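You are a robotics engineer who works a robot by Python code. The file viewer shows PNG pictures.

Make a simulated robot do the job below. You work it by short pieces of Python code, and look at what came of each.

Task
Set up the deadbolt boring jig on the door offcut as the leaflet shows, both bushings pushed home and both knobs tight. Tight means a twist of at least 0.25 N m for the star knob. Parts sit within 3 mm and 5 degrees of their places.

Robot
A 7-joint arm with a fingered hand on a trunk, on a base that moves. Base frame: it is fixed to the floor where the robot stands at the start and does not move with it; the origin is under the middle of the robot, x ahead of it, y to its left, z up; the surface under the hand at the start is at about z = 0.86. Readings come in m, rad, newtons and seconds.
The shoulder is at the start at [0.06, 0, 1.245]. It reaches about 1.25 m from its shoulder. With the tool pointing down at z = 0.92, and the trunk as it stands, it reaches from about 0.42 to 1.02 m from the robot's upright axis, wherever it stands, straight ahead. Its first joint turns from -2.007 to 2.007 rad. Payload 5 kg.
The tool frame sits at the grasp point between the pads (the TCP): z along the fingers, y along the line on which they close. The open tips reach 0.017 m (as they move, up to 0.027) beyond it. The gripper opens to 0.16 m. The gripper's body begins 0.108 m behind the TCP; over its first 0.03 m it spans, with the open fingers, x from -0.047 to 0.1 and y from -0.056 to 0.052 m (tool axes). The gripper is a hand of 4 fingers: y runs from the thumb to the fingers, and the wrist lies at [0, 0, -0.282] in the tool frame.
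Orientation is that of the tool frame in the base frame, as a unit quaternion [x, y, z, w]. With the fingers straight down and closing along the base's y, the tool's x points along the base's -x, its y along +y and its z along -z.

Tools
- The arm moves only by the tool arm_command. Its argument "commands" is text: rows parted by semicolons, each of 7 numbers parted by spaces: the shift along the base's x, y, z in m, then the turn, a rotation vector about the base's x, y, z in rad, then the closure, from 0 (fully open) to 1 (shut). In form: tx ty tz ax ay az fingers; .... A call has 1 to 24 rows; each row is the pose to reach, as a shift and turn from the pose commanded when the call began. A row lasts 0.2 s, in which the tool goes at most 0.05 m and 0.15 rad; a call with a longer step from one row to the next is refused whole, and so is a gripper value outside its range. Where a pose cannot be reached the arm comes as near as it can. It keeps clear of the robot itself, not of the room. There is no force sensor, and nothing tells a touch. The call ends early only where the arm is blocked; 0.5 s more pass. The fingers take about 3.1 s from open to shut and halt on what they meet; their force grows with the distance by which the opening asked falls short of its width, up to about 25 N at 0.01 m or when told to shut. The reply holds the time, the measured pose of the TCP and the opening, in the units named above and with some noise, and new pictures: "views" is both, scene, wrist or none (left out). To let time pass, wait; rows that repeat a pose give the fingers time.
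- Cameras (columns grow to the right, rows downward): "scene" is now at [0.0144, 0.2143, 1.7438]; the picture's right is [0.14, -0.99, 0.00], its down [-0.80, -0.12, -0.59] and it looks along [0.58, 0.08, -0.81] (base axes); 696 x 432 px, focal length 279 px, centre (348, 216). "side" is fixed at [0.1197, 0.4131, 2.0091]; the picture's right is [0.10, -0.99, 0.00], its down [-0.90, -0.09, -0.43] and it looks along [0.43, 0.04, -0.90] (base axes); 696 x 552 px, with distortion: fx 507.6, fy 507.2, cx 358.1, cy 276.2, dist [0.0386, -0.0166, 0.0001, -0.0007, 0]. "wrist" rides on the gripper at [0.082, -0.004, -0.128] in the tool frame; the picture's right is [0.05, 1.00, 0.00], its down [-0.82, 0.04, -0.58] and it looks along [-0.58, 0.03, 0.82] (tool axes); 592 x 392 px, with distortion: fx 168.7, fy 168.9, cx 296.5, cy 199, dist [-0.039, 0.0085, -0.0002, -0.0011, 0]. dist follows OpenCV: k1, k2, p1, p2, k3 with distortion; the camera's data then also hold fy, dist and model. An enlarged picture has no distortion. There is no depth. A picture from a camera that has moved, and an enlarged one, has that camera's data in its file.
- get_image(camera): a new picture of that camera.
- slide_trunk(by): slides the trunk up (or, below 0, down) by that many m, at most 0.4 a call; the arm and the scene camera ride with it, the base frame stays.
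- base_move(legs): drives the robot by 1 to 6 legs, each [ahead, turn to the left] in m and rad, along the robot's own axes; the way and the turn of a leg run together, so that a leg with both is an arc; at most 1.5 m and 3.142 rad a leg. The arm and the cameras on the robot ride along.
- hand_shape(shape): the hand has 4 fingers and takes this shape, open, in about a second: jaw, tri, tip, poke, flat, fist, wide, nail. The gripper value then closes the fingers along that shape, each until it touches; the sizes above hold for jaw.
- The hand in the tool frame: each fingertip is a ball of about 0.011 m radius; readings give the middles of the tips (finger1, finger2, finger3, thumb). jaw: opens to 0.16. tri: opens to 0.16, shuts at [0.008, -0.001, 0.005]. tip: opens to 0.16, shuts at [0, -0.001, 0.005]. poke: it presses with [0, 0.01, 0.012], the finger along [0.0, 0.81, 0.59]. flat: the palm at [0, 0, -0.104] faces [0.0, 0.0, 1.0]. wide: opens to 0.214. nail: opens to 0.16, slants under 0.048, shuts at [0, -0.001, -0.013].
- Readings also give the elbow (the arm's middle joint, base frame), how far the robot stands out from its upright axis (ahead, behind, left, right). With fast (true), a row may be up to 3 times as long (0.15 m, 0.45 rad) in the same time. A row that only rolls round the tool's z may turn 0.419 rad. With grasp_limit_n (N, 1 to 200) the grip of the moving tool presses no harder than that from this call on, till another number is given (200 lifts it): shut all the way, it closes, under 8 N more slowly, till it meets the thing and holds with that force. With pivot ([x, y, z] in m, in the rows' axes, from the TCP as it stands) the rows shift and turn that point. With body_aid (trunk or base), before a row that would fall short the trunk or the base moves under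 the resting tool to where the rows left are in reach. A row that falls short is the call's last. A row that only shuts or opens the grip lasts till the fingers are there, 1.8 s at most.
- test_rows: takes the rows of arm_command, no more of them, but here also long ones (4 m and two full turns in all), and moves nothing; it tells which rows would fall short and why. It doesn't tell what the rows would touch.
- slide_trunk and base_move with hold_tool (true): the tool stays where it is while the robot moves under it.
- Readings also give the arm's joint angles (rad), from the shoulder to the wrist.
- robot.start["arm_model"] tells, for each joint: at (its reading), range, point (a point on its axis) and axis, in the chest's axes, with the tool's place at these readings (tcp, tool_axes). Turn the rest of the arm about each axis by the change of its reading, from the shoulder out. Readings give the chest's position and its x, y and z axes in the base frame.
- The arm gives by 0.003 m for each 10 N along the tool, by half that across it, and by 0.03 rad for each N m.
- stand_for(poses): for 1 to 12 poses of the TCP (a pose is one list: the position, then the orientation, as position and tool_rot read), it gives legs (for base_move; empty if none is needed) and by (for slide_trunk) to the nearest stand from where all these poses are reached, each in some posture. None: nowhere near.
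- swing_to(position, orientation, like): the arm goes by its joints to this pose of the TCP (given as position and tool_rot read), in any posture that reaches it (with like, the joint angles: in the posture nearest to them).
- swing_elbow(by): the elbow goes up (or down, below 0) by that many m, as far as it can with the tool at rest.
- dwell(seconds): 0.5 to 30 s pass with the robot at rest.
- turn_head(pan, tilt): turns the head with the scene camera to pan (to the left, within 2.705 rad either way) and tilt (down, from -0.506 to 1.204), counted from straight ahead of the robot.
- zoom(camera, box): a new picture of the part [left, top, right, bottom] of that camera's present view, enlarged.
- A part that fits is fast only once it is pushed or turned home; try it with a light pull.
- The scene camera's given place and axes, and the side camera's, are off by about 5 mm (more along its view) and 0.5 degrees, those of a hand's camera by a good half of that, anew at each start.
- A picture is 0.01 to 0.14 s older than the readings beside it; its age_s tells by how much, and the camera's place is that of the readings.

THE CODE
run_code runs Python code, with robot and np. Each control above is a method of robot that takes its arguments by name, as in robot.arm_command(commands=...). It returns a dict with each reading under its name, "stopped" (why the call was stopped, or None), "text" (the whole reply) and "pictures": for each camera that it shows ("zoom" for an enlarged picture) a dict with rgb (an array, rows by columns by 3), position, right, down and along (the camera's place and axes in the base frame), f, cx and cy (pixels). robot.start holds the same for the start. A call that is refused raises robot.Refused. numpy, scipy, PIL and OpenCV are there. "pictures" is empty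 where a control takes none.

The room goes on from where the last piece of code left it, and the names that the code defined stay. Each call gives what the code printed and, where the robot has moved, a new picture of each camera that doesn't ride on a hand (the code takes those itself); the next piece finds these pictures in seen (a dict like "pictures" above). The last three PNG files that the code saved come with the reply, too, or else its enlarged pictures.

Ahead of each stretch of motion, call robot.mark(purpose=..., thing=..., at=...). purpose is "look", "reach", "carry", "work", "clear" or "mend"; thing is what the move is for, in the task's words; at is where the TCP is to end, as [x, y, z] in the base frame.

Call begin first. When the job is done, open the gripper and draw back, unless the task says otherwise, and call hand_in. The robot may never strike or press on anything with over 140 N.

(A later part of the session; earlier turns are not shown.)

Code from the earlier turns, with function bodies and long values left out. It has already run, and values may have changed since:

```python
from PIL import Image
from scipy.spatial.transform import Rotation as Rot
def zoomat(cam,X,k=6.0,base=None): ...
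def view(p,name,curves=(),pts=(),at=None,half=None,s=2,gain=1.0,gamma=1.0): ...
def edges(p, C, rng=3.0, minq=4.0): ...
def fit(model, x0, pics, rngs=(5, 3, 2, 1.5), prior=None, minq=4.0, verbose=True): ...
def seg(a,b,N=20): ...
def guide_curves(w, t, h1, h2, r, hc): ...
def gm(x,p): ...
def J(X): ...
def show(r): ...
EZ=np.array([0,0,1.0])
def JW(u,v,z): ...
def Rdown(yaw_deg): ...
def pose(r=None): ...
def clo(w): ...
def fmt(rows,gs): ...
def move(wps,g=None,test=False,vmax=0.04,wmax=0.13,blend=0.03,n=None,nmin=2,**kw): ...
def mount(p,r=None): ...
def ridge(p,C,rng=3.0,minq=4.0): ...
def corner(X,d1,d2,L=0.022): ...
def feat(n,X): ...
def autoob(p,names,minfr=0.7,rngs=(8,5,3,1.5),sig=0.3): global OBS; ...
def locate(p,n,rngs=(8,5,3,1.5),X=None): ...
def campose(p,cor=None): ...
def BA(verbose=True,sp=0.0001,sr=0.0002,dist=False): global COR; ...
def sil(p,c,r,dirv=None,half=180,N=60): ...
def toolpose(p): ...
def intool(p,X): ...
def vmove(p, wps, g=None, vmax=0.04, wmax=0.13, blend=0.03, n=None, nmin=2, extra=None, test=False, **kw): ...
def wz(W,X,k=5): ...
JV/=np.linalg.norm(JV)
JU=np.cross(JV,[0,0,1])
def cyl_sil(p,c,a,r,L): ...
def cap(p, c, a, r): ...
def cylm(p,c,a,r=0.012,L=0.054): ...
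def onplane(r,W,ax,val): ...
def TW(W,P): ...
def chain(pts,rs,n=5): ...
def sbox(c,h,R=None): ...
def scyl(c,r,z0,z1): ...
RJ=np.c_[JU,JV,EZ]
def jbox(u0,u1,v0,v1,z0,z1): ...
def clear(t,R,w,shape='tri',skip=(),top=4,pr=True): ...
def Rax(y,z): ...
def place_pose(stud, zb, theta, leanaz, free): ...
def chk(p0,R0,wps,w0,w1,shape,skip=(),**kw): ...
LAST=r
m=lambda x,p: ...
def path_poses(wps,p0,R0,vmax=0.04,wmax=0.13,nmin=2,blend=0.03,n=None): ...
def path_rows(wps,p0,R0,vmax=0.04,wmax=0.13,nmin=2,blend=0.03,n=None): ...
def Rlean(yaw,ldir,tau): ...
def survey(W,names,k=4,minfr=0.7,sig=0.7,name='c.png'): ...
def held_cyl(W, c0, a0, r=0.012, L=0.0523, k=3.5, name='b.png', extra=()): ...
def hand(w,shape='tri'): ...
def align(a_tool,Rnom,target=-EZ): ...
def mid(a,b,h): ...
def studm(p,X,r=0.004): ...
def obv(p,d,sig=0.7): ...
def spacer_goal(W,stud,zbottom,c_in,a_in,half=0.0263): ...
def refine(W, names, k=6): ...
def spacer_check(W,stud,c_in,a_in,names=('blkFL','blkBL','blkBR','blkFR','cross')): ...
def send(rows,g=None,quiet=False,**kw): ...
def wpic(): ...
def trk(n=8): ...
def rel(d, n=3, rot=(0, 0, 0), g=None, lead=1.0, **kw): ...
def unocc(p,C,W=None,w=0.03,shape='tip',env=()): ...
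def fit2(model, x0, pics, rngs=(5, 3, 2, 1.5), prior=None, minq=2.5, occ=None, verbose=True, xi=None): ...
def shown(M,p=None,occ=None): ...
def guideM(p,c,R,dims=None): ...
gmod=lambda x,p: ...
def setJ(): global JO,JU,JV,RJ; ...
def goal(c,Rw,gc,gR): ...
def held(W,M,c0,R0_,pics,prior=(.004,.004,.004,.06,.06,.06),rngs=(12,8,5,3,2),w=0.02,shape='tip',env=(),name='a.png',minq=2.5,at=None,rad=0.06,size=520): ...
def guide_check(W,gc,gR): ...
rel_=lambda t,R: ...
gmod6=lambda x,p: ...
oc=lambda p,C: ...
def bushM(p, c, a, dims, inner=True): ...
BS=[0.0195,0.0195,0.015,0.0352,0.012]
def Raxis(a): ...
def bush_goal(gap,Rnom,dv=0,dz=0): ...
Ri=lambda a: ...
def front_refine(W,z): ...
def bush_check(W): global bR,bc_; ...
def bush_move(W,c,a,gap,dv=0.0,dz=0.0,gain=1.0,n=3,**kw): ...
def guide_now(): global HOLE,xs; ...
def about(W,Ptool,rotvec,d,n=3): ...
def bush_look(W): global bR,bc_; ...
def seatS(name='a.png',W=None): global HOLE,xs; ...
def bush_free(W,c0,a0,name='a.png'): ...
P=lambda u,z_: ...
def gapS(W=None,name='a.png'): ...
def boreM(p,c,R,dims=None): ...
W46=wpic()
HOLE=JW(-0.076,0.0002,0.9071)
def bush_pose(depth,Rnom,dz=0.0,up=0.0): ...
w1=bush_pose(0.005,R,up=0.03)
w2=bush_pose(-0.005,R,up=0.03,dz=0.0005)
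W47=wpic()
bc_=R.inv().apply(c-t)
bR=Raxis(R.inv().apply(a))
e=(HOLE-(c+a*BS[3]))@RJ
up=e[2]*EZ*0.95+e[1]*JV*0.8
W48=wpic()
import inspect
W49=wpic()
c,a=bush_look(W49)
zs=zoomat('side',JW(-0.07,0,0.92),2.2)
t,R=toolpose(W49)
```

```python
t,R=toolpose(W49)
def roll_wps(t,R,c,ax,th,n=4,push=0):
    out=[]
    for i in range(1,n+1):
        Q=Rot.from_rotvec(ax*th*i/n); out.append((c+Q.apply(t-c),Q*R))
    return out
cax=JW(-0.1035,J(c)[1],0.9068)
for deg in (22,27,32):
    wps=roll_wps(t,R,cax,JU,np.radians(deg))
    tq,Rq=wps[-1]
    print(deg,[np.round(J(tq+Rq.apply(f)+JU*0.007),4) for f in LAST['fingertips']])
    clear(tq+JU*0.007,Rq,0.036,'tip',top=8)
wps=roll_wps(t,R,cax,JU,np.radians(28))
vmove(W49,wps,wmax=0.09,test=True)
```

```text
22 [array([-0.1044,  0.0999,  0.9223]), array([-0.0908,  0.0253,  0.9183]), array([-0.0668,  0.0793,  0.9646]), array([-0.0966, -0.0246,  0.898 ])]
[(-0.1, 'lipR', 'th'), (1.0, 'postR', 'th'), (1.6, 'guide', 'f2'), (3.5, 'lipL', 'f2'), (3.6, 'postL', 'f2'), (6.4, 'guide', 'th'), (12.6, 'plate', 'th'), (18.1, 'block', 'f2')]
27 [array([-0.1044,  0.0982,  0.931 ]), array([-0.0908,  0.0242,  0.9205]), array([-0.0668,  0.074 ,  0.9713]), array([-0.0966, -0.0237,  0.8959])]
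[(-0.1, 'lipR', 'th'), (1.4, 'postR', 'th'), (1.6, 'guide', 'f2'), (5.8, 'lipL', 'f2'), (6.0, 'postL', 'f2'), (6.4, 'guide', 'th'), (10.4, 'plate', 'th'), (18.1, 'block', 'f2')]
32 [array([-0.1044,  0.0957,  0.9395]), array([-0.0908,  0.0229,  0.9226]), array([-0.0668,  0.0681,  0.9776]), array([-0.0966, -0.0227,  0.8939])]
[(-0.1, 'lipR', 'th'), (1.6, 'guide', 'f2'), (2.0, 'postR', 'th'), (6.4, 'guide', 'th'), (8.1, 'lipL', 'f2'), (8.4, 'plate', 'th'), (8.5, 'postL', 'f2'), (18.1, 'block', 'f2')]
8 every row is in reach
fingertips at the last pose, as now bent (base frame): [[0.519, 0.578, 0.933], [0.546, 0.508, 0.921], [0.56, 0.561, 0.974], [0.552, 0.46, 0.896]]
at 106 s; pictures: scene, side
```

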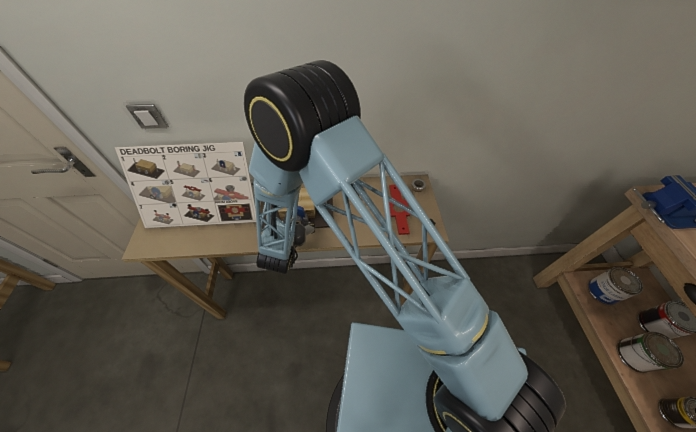

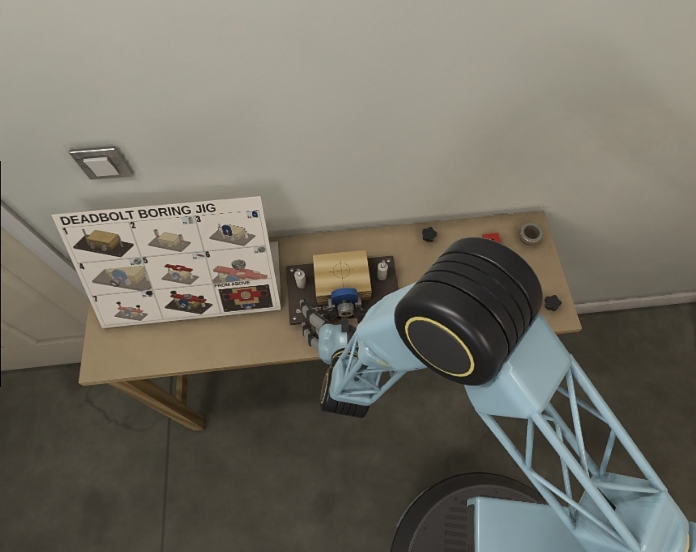

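```python
wps=roll_wps(t,R,cax,JU,np.radians(26),n=6)
robot.mark(purpose='work',thing='small bushing',at=[float(x) for x in wps[-1][0]+JU*0.007])
r=vmove(W49,wps,wmax=0.09)
W50=wpic(); c,a=bush_look(W50)
t,R=toolpose(W50); print(J(t))
for f in LAST['fingertips']: print(J(t+R.apply(f)))
print(LAST['opening'],LAST['stopped'])
```

```text
{'t': 107.8, 'stopped': None, 'position': [0.5462, 0.4845, 0.9122], 'tool_rot': [0.04, 0.889, 0.232, 0.394], 'opening': 0.0359, 'joint angles': [-0.627, 0.906, 0.33, 2.229, 0.51, -1.026, -1.293]}
tips [[0.0307, 0.094, 0.0043], [0.0, 0.0232, 0.0044], [-0.0295, 0.094, 0.0052], [-0.0003, -0.031, 0.0042]] chest [-0.0006, 0.0008, 1.2445]
fit [ 0.0003 -0.001  -0.0006 -0.0003  0.0001  0.0333] n [142] med 0.05
fit [0.0001 0.0005] n [47] med 0.12
[ 0.0034 -0.0046  0.0013] face [-0.1038 -0.0013  0.9072] axis [0.9996 0.0237 0.0121] depth 6.822726148161457
[-0.1023  0.0007  0.9123]
[-0.1104  0.0977  0.9304]
[-0.097   0.0224  0.92  ]
[-0.0724  0.0743  0.9708]
[-0.1014 -0.0262  0.8964]
0.0359 None
at 108 s; pictures: scene, side, a.png
```

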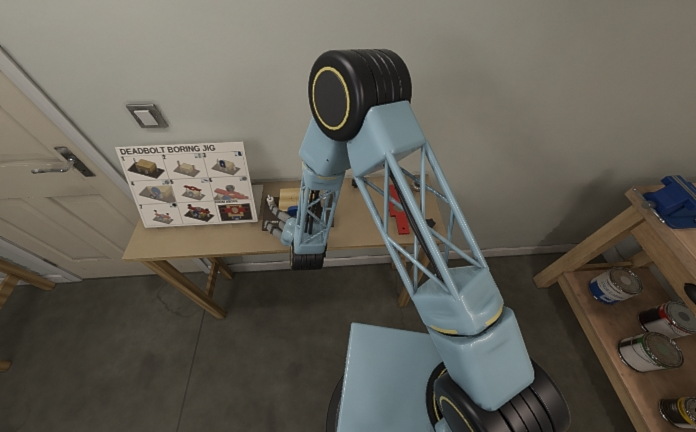

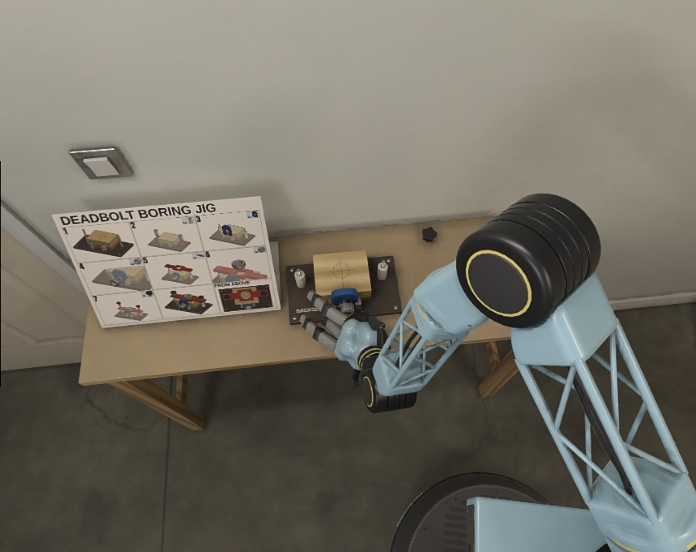

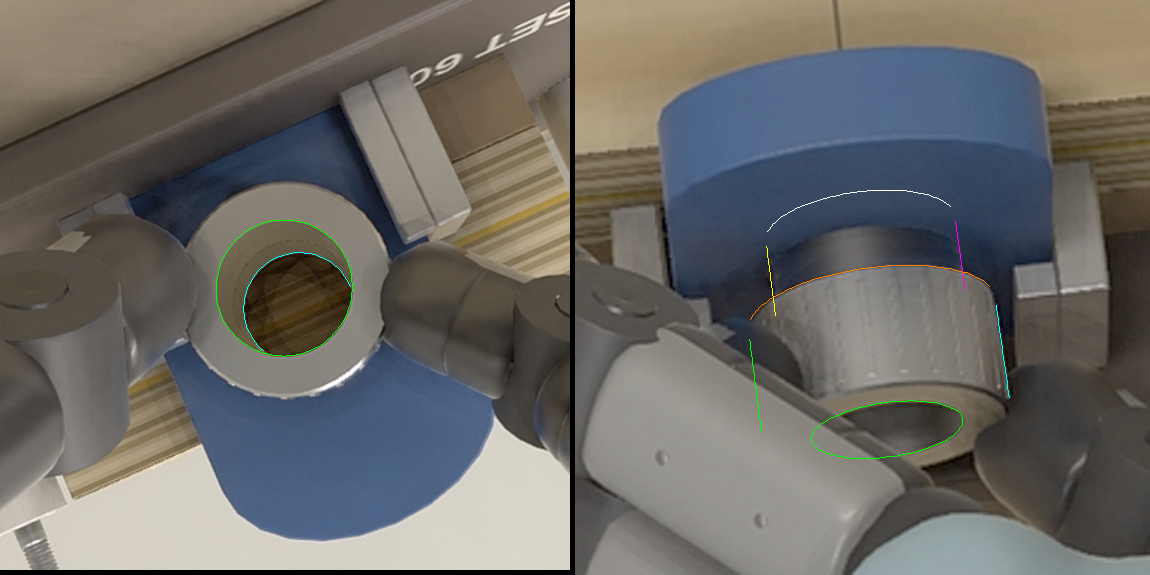

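```python
r=rel(JU*0.0072+JV*0.0004-EZ*0.0002,n=3)
W51=wpic(); c,a=bush_look(W51)
t,R=toolpose(W51); print(J(t))
for f in LAST['fingertips']: print(J(t+R.apply(f)))
print(LAST['opening'],LAST['stopped'])
```

```text
{'t': 108.6, 'stopped': None, 'position': [0.5511, 0.4864, 0.9109], 'tool_rot': [0.04, 0.889, 0.23, 0.394], 'opening': 0.0358, 'joint angles': [-0.623, 0.908, 0.326, 2.22, 0.504, -1.016, -1.295]}
tips [[0.0307, 0.094, 0.0043], [0.0, 0.0232, 0.0044], [-0.0295, 0.094, 0.0052], [-0.0003, -0.031, 0.0042]] chest [-0.001, 0.0008, 1.2445]
fit [-0.0001  0.0001  0.0001  0.0033 -0.0142 -0.004 ] n [140] med 0.05
fit [0.0018 0.0013] n [45] med 0.08
[ 0.0034 -0.0044  0.0012] face [-0.0983 -0.0011  0.9057] axis [0.9994 0.0211 0.0275] depth 12.253477626516073
[-0.0985 -0.0001  0.9107]
[-0.1067  0.0969  0.9286]
[-0.0933  0.0216  0.9183]
[-0.0688  0.0736  0.9691]
[-0.0975 -0.027   0.8948]
0.0358 None
at 109 s; pictures: scene, side, a.png
```

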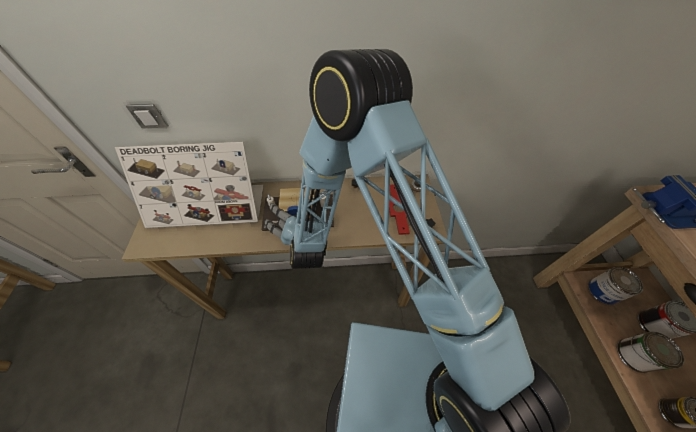

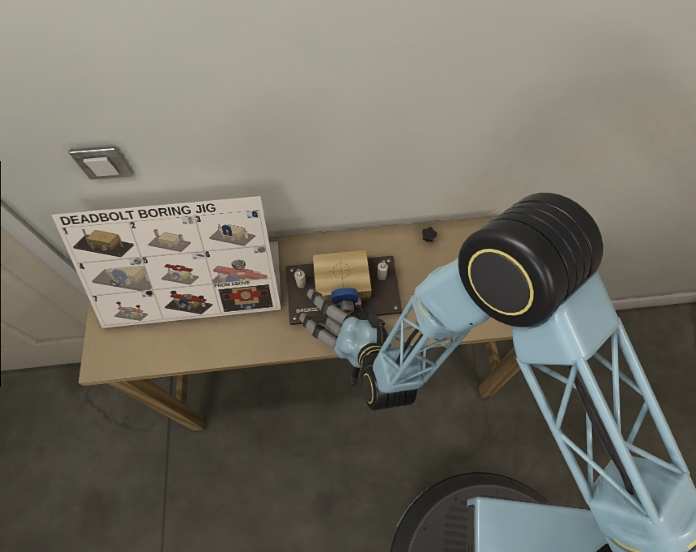

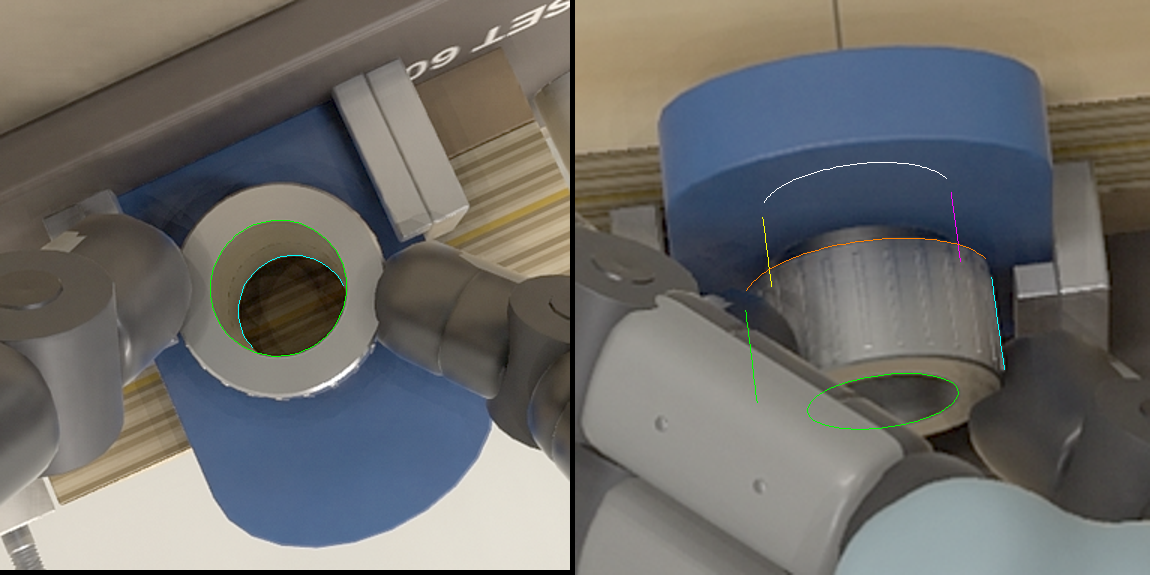

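```python
t,R=toolpose(W51)
pdir=R.apply([0,1,0]); pdir=pdir-(pdir@JU)*JU; pdir/=np.linalg.norm(pdir)
om=-0.07*np.cross(JU,pdir); piv=t+R.apply(bc_)+a*0.029
Q=Rot.from_rotvec(om); tq=piv+Q.apply(t-piv)+JU*0.0018+EZ*0.0005
print((tq-t)@RJ)
r=vmove(W51,[(tq,Q*R)],n=3)
W52=wpic(); c,a=bush_look(W52)
t,R=toolpose(W52); print(J(t))
for f in LAST['fingertips']: print(J(t+R.apply(f)))
print(LAST['opening'],LAST['stopped'])
```

```text
[0.0021 0.0017 0.0013]
{'t': 109.5, 'stopped': None, 'position': [0.5527, 0.489, 0.9137], 'tool_rot': [0.07, 0.893, 0.217, 0.388], 'opening': 0.0358, 'joint angles': [-0.639, 0.897, 0.333, 2.197, 0.599, -0.981, -1.306]}
tips [[0.0307, 0.094, 0.0043], [0.0, 0.0232, 0.0044], [-0.0295, 0.094, 0.0052], [-0.0003, -0.031, 0.0042]] chest [-0.0009, 0.0009, 1.2444]
fit [ 0.0001 -0.0003 -0.0002 -0.0008  0.0046  0.0118] n [141] med 0.06
fit [0.0017 0.0005] n [49] med 0.06
[ 0.0034 -0.0048  0.0012] face [-0.0961 -0.      0.9066] axis [ 0.9995 -0.0295 -0.0063] depth 14.478660722601532
[-0.0959  0.002   0.9118]
[-0.0975  0.0992  0.9301]
[-0.0891  0.0233  0.9193]
[-0.06    0.0735  0.9694]
[-0.0971 -0.0249  0.8958]
0.0358 None
at 110 s; pictures: scene, side, a.png
```

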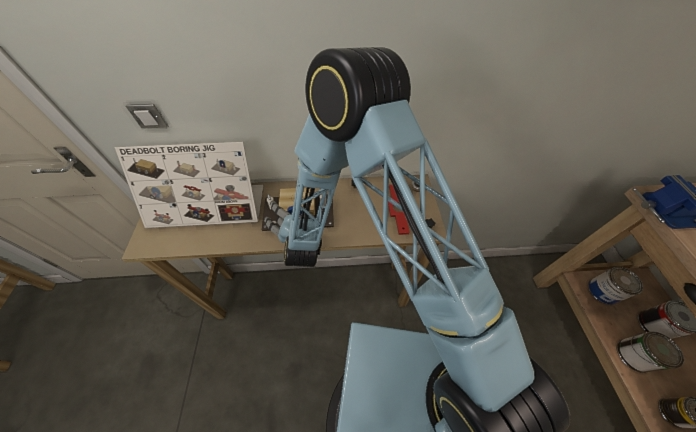

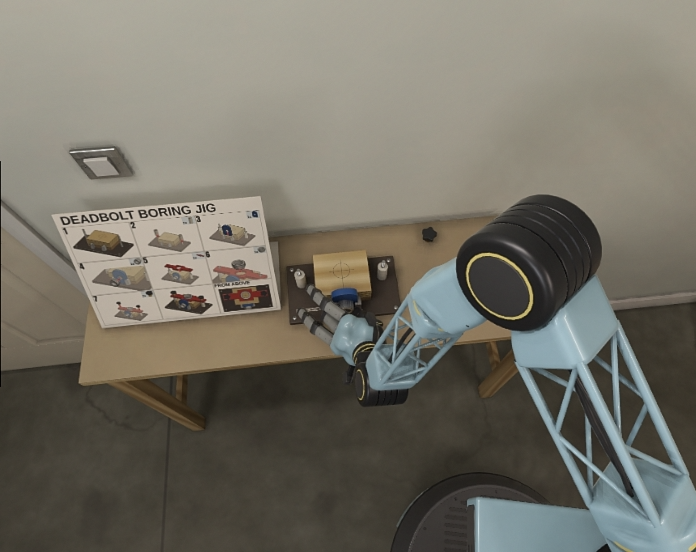

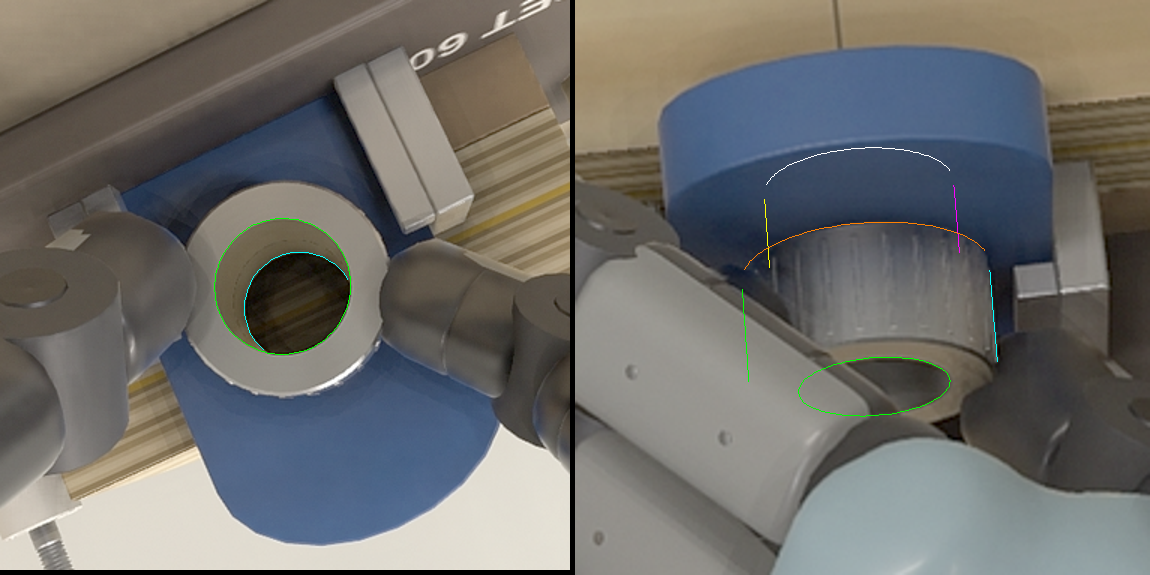

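```python
t,R=toolpose(W52)
y=R.apply([0,1,0]); print('y.u',y@JU)
ytar=y-(y@JU)*JU; ytar/=np.linalg.norm(ytar); ytar=ytar-0.015*JU; ytar/=np.linalg.norm(ytar)
ax=np.cross(y,ytar); Q=Rot.from_rotvec(ax/np.linalg.norm(ax)*np.arcsin(np.linalg.norm(ax))); RP=Q*R
PC=np.array([0,-0.001,0.005])
tP=JW(-0.1145,0.0003,0.9073)-RP.apply(PC)
print((tP-t)@RJ, np.degrees(Q.magnitude()))
clear(tP,RP,0.052,'tip'); clear(tP+JU*0.0075,RP,0.009,'tip')
robot.mark(purpose='work',thing='small bushing',at=[float(x) for x in tP+JU*0.0075])
r=send([np.zeros(6)],[clo(0.052)])
W53=wpic(); c1,a1=bush_free(W53,c,a)
t,R=toolpose(W53); print(J(t))
for f in LAST['fingertips']: print(J(t+R.apply(f)))
```

```text
y.u 0.14748271929985762
[-0.0225 -0.0022 -0.0013] 9.340446762185207
[(12.7, 'plate', 'th'), (18.7, 'table', 'th'), (19.1, 'lipR', 'th'), (19.1, 'postR', 'th')]
[(13.9, 'lipR', 'th'), (15.5, 'lipL', 'f2'), (17.1, 'postR', 'th'), (17.7, 'plate', 'th')]
{'t': 111.3, 'stopped': None, 'position': [0.5521, 0.4871, 0.9128], 'tool_rot': [0.066, 0.893, 0.219, 0.388], 'opening': 0.0498, 'joint angles': [-0.637, 0.897, 0.332, 2.201, 0.59, -0.986, -1.306]}
tips [[0.0302, 0.1243, -0.0134], [-0.0001, 0.0328, 0.0066], [-0.0298, 0.1246, -0.0138], [0.0003, -0.0388, 0.0039]] chest [-0.0011, 0.0006, 1.2445]
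fit [-0.0008  0.0014 -0.0017  0.0052 -0.127  -0.0205] n [130, 65] med 0.33
face [-0.0966  0.0015  0.9049] axis [ 0.9917 -0.0487  0.1194]
[-0.0961  0.0023  0.9146]
[-0.1077  0.1231  0.9574]
[-0.0863  0.0325  0.9252]
[-0.0713  0.0976  0.9977]
[-0.0987 -0.0313  0.895 ]
at 111 s; pictures: scene, side, a.png
```

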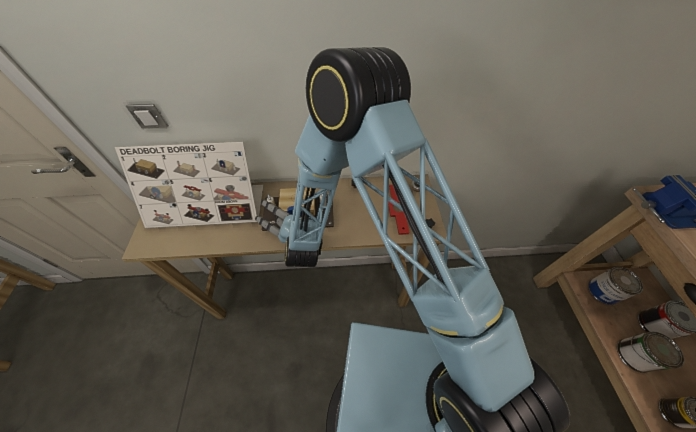

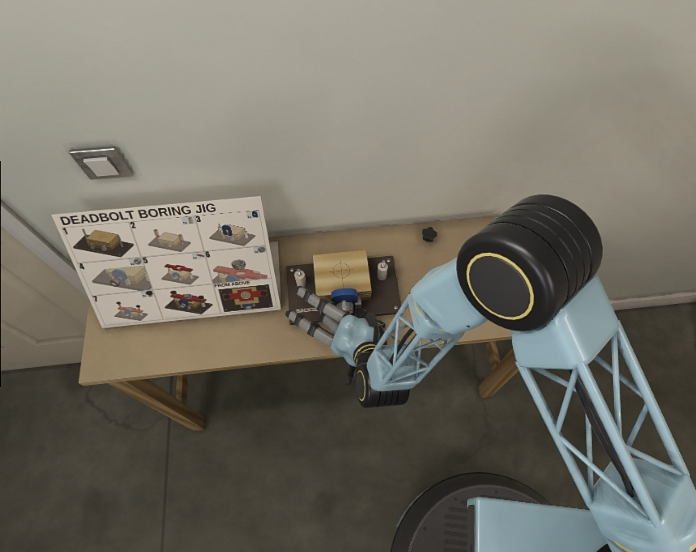

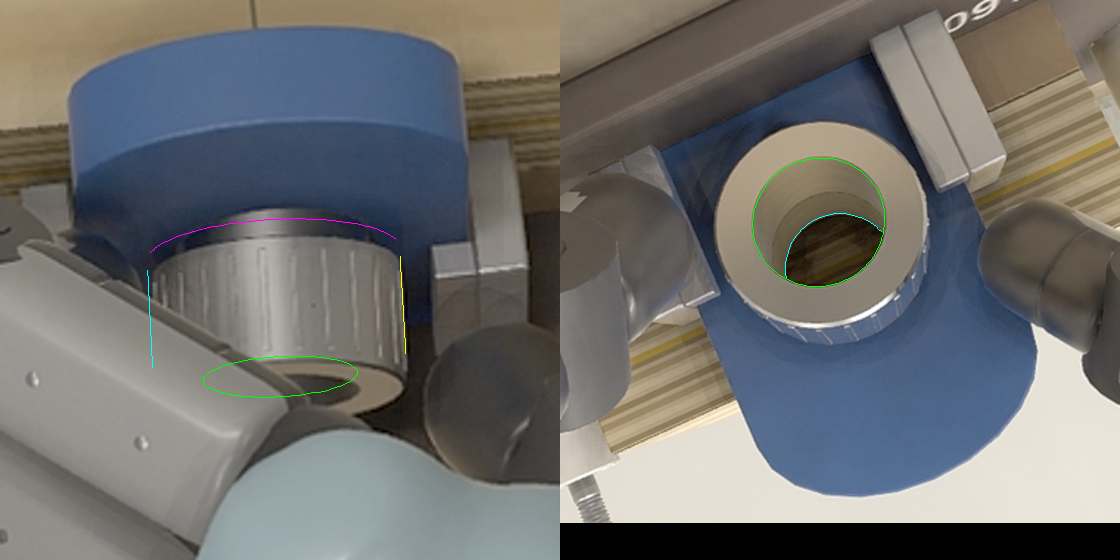

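```python
t,R=toolpose(W52)
tP=JW(-0.1155,0.0005,0.9062)-RP.apply(PC)
r=vmove(W52,[(tP,RP)],g=clo(0.052),n=4,extra=[clo(0.009)],grasp_limit_n=200)
W54=wpic(); c1,a1=bush_free(W54,JW(-0.0985,0.001,0.9035),JU*0.992+EZ*0.12)
t,R=toolpose(W54); print(J(t+R.apply(PC)), R.apply([0,1,0])@RJ)
for f in LAST['fingertips']: print(J(t+R.apply(f)))
view(wz(W54,t,2.5),'b.png',s=1.6,gamma=0.7)
```

```text
{'t': 114.7, 'stopped': None, 'position': [0.5341, 0.4831, 0.9094], 'tool_rot': [0.0, 0.88, 0.251, 0.403], 'opening': 0.0085, 'joint angles': [-0.628, 0.923, 0.311, 2.271, 0.398, -1.096, -1.272]}
tips [[0.0295, 0.1197, -0.0097], [0.0006, 0.0152, 0.0056], [-0.0305, 0.1218, -0.0127], [0.0002, -0.0166, 0.0035]] chest [-0.0006, 0.0008, 1.2445]
fit [-0.0011  0.002   0.0012  0.0004  0.0169 -0.1007] n [48, 178] med 0.23
face [-0.0992  0.0032  0.9047] axis [ 0.9896 -0.1003  0.1036]
[-0.1126  0.001   0.9072] [-0.0119  0.8979  0.4401]
[-0.1438  0.1152  0.9474]
[-0.1127  0.0159  0.9136]
[-0.1092  0.0959  0.9926]
[-0.1137 -0.0134  0.901 ]
at 115 s; pictures: scene, side, a.png, b.png
```

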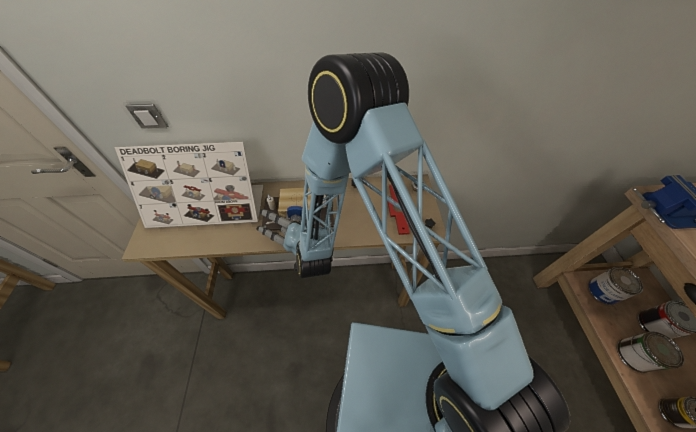

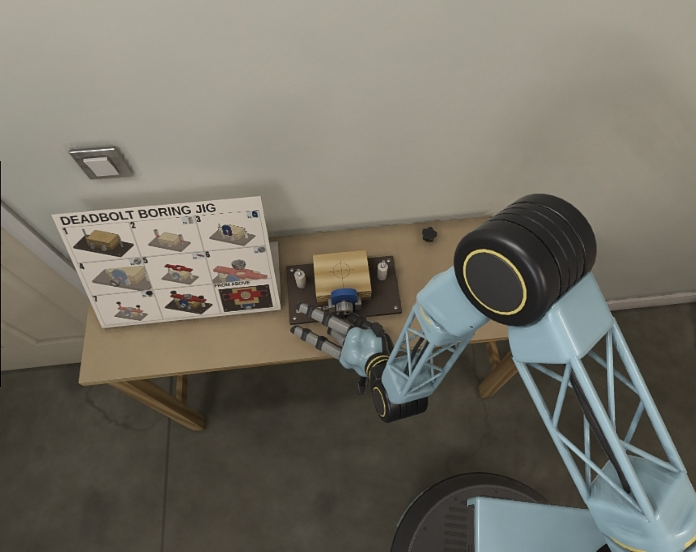

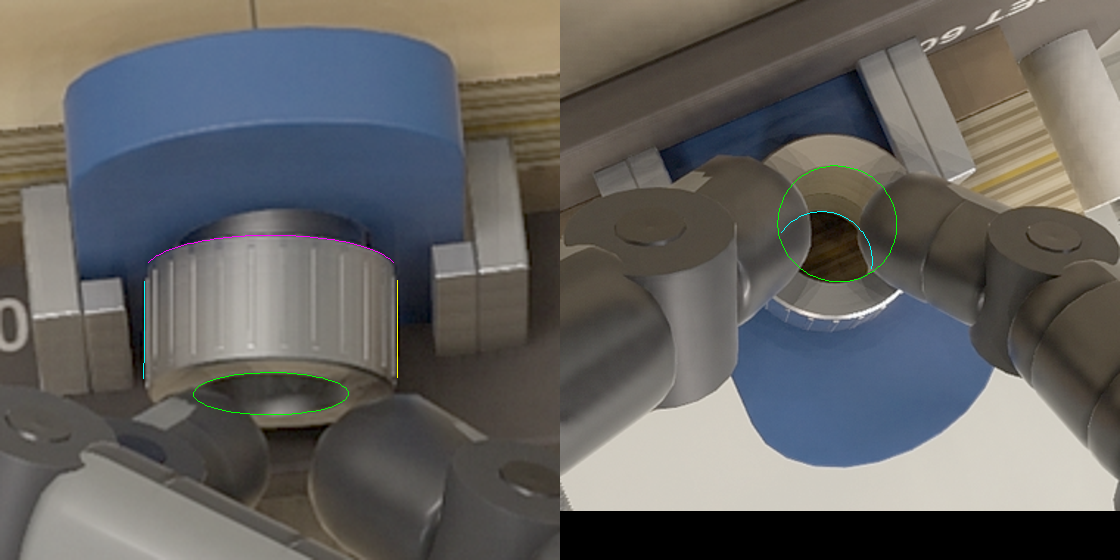

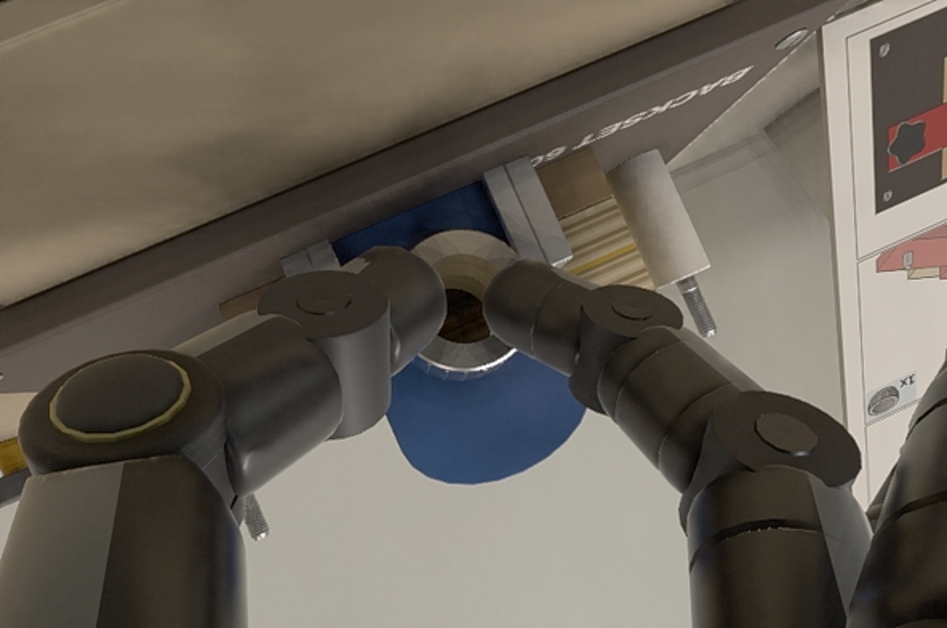

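```python
p_a=np.array(LAST['position']); d1=JU*0.009-JV*0.0012+EZ*0.0008
r=rel(d1,n=3,g=clo(0.009))
print('moved',(np.array(LAST['position'])-p_a)@RJ)
W55=wpic(); c1,a1=bush_free(W55,JW(-0.0965,0.001,0.9065),JU)
t,R=toolpose(W55)
for f in LAST['fingertips']: print(J(t+R.apply(f)))
```

```text
{'t': 115.8, 'stopped': None, 'position': [0.5383, 0.483, 0.9114], 'tool_rot': [-0.003, 0.881, 0.252, 0.401], 'opening': 0.0085, 'joint angles': [-0.621, 0.918, 0.305, 2.265, 0.384, -1.082, -1.274]}
tips [[0.031, 0.1231, -0.0135], [0.0003, 0.014, 0.0049], [-0.03, 0.1212, -0.0122], [-0.0006, -0.0175, 0.0051]] chest [-0.001, 0.0004, 1.2434]
moved [ 0.0041 -0.001   0.002 ]
fit [ 0.0004  0.      0.0008 -0.0003  0.0012 -0.0031] n [56, 142] med 0.17
face [-0.0961  0.0009  0.9073] axis [ 1.     -0.0031 -0.0012]
[-0.1451  0.1173  0.9514]
[-0.1094  0.0143  0.9154]
[-0.1063  0.0957  0.9933]
[-0.1081 -0.0143  0.9021]
at 116 s; pictures: scene, side, a.png
```

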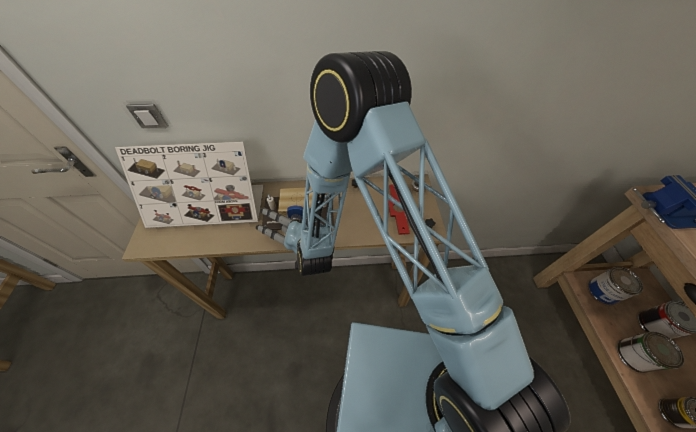

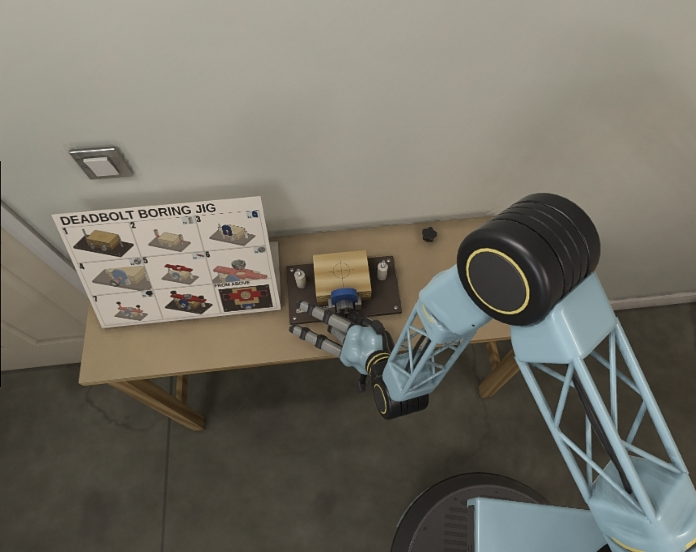

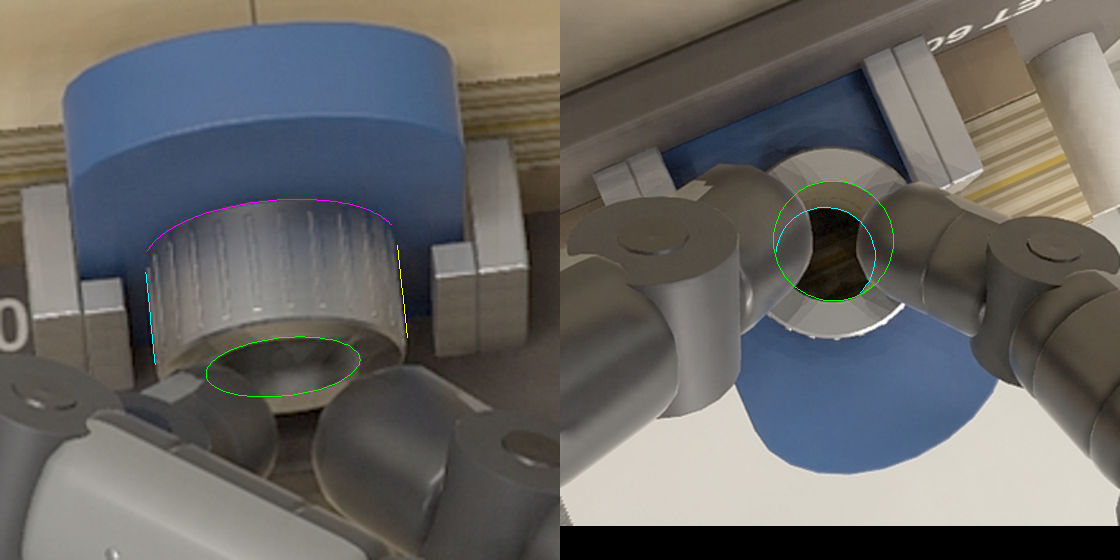

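```python
d2=JU*0.008+JV*0.0008-EZ*0.0022
r=rel(d2,n=3,g=clo(0.009))
mv=(np.array(LAST['position'])-p_a); print('moved',mv@RJ,'short',(d1+d2-mv)@RJ)
zt=RP.apply([0,0,1]); sh=d1+d2-mv; F=(sh@zt)*zt/0.0003+(sh-(sh@zt)*zt)/0.00015; print('force',F@RJ)
W56=wpic(); c1,a1=bush_free(W56,c1,a1)
t,R=toolpose(W56)
for f in LAST['fingertips']: print(J(t+R.apply(f)))
```

```text
{'t': 117.0, 'stopped': None, 'position': [0.5394, 0.4835, 0.9107], 'tool_rot': [-0.005, 0.881, 0.253, 0.401], 'opening': 0.0097, 'joint angles': [-0.62, 0.922, 0.304, 2.258, 0.375, -1.073, -1.274]}
tips [[0.031, 0.1231, -0.0135], [0.0004, 0.0119, 0.005], [-0.03, 0.1212, -0.0122], [-0.0003, -0.0182, 0.004]] chest [-0.0005, -0.0002, 1.2426]
moved [ 0.0053 -0.0007  0.0013] short [ 0.0117  0.0003 -0.0027]
force [49.9844 -8.0268  1.7749]
fit [-0.0003 -0.      0.0007  0.0001 -0.0003 -0.002 ] n [49, 136] med 0.24
face [-0.0963  0.001   0.908 ] axis [ 1.     -0.0051 -0.0009]
[-0.1441  0.1174  0.9512]
[-0.1082  0.0127  0.9139]
[-0.1052  0.0958  0.993 ]
[-0.1079 -0.0149  0.9017]
at 117 s; pictures: scene, side, a.png
```

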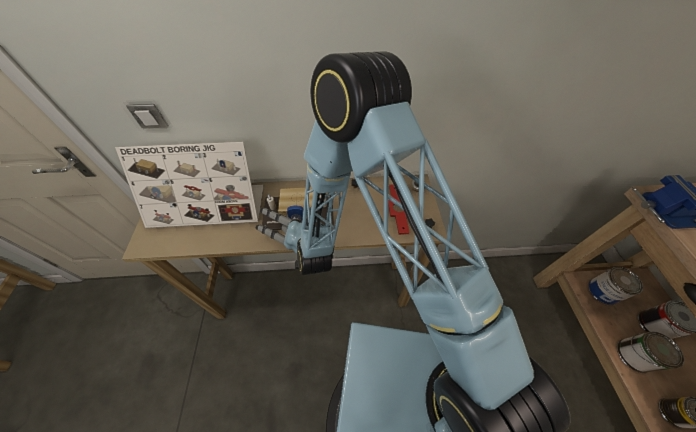

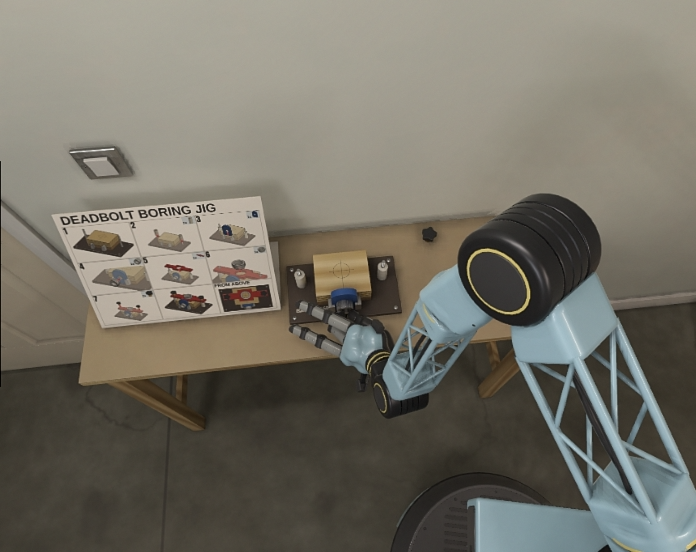

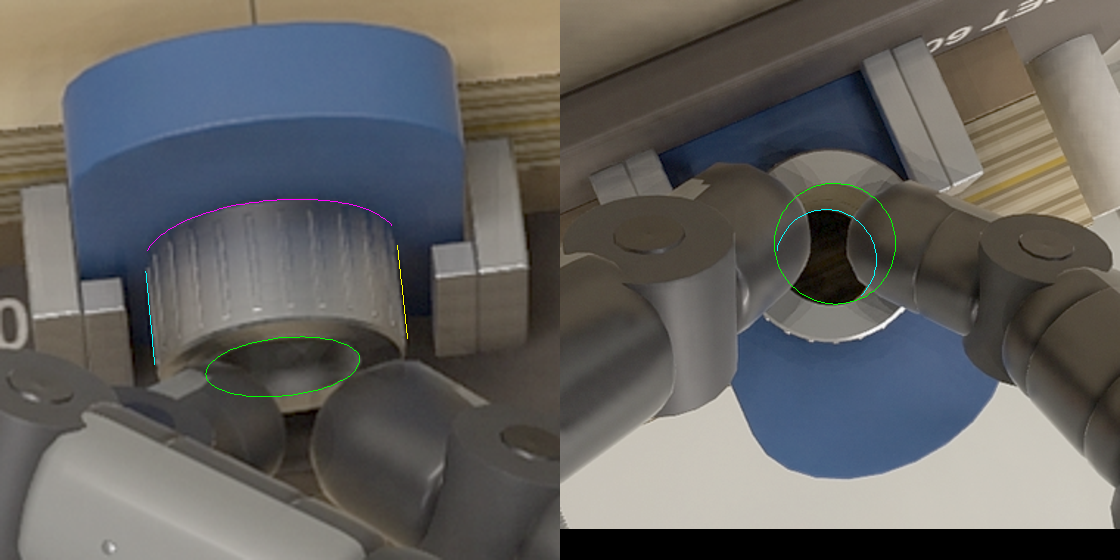

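```python
rows=[np.r_[-d2*0.5,0,0,0],np.r_[-d2-d1*0.3,0,0,0],np.r_[-d2-d1,0,0,0],np.r_[-d2-d1-JU*0.005,0,0,0]]
r=send(rows,[clo(0.009)]*4)
W57=wpic(); c1,a1=bush_free(W57,c1,a1)
gapS(None,'b.png')
```

```text
{'t': 118.3, 'stopped': None, 'position': [0.528, 0.4826, 0.9116], 'tool_rot': [0.0, 0.88, 0.251, 0.403], 'opening': 0.0091, 'joint angles': [-0.639, 0.918, 0.309, 2.278, 0.405, -1.101, -1.267]}
tips [[0.031, 0.1231, -0.0135], [0.0001, 0.0176, 0.0073], [-0.03, 0.1212, -0.0122], [0.0002, -0.0171, 0.0038]] chest [0.0007, 0.0006, 1.2444]
fit [-0.004   0.0005  0.003   0.0047 -0.0262  0.0052] n [39, 122] med 0.48
face [-0.1002  0.0023  0.911 ] axis [0.9997 0.0001 0.0257]
guide face u -0.0742 tilt -1.4; bushing face u -0.0943; gap mm 0.58
at 118 s; pictures: scene, side, a.png, b.png
```

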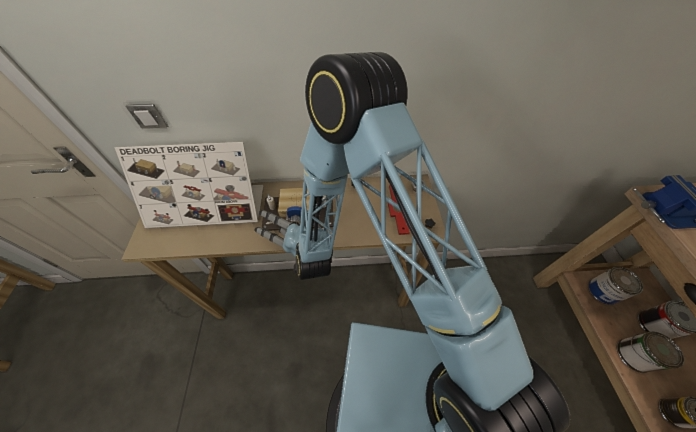

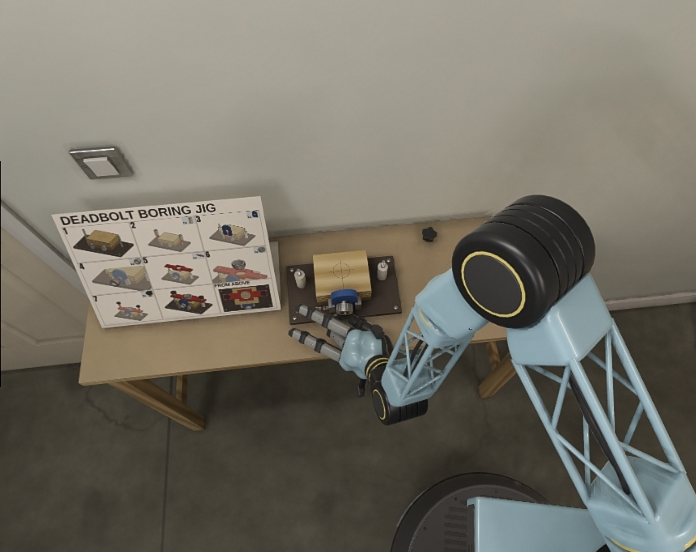

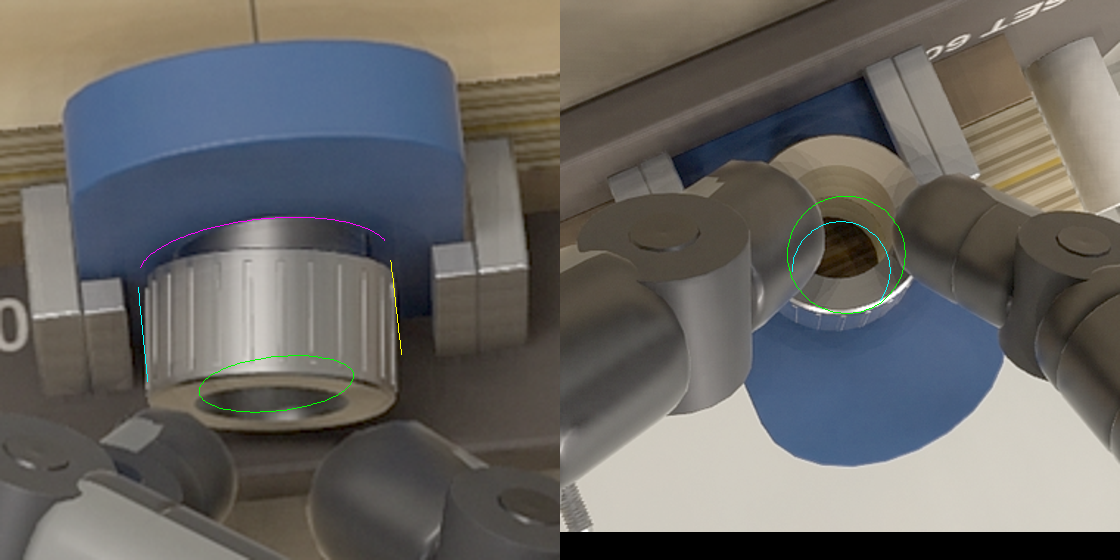

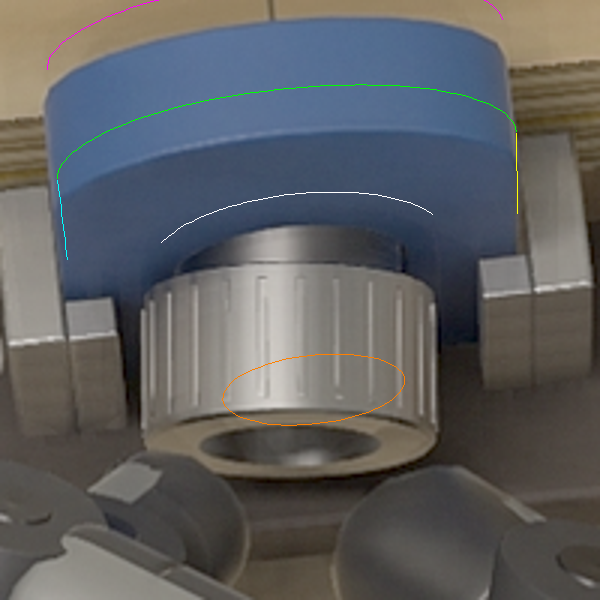

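```python
def zb(cam,box,name,s=1.5,g=1.0):
    p=robot.zoom(camera=cam,box=box)['pictures']['zoom']; im=Image.fromarray((255*(p['rgb']/255.)**g).astype(np.uint8)); im=im.resize((int(im.width*s),int(im.height*s)),Image.LANCZOS)
    if name: im.save(name)
    return im
zb('side',[175,205,285,292],'a.png',2); zb('side',[55,235,165,322],'b.png',2); zb('side',[165,255,275,342],'c.png',2)
```

```text
at 118 s; pictures: a.png, b.png, c.png
```

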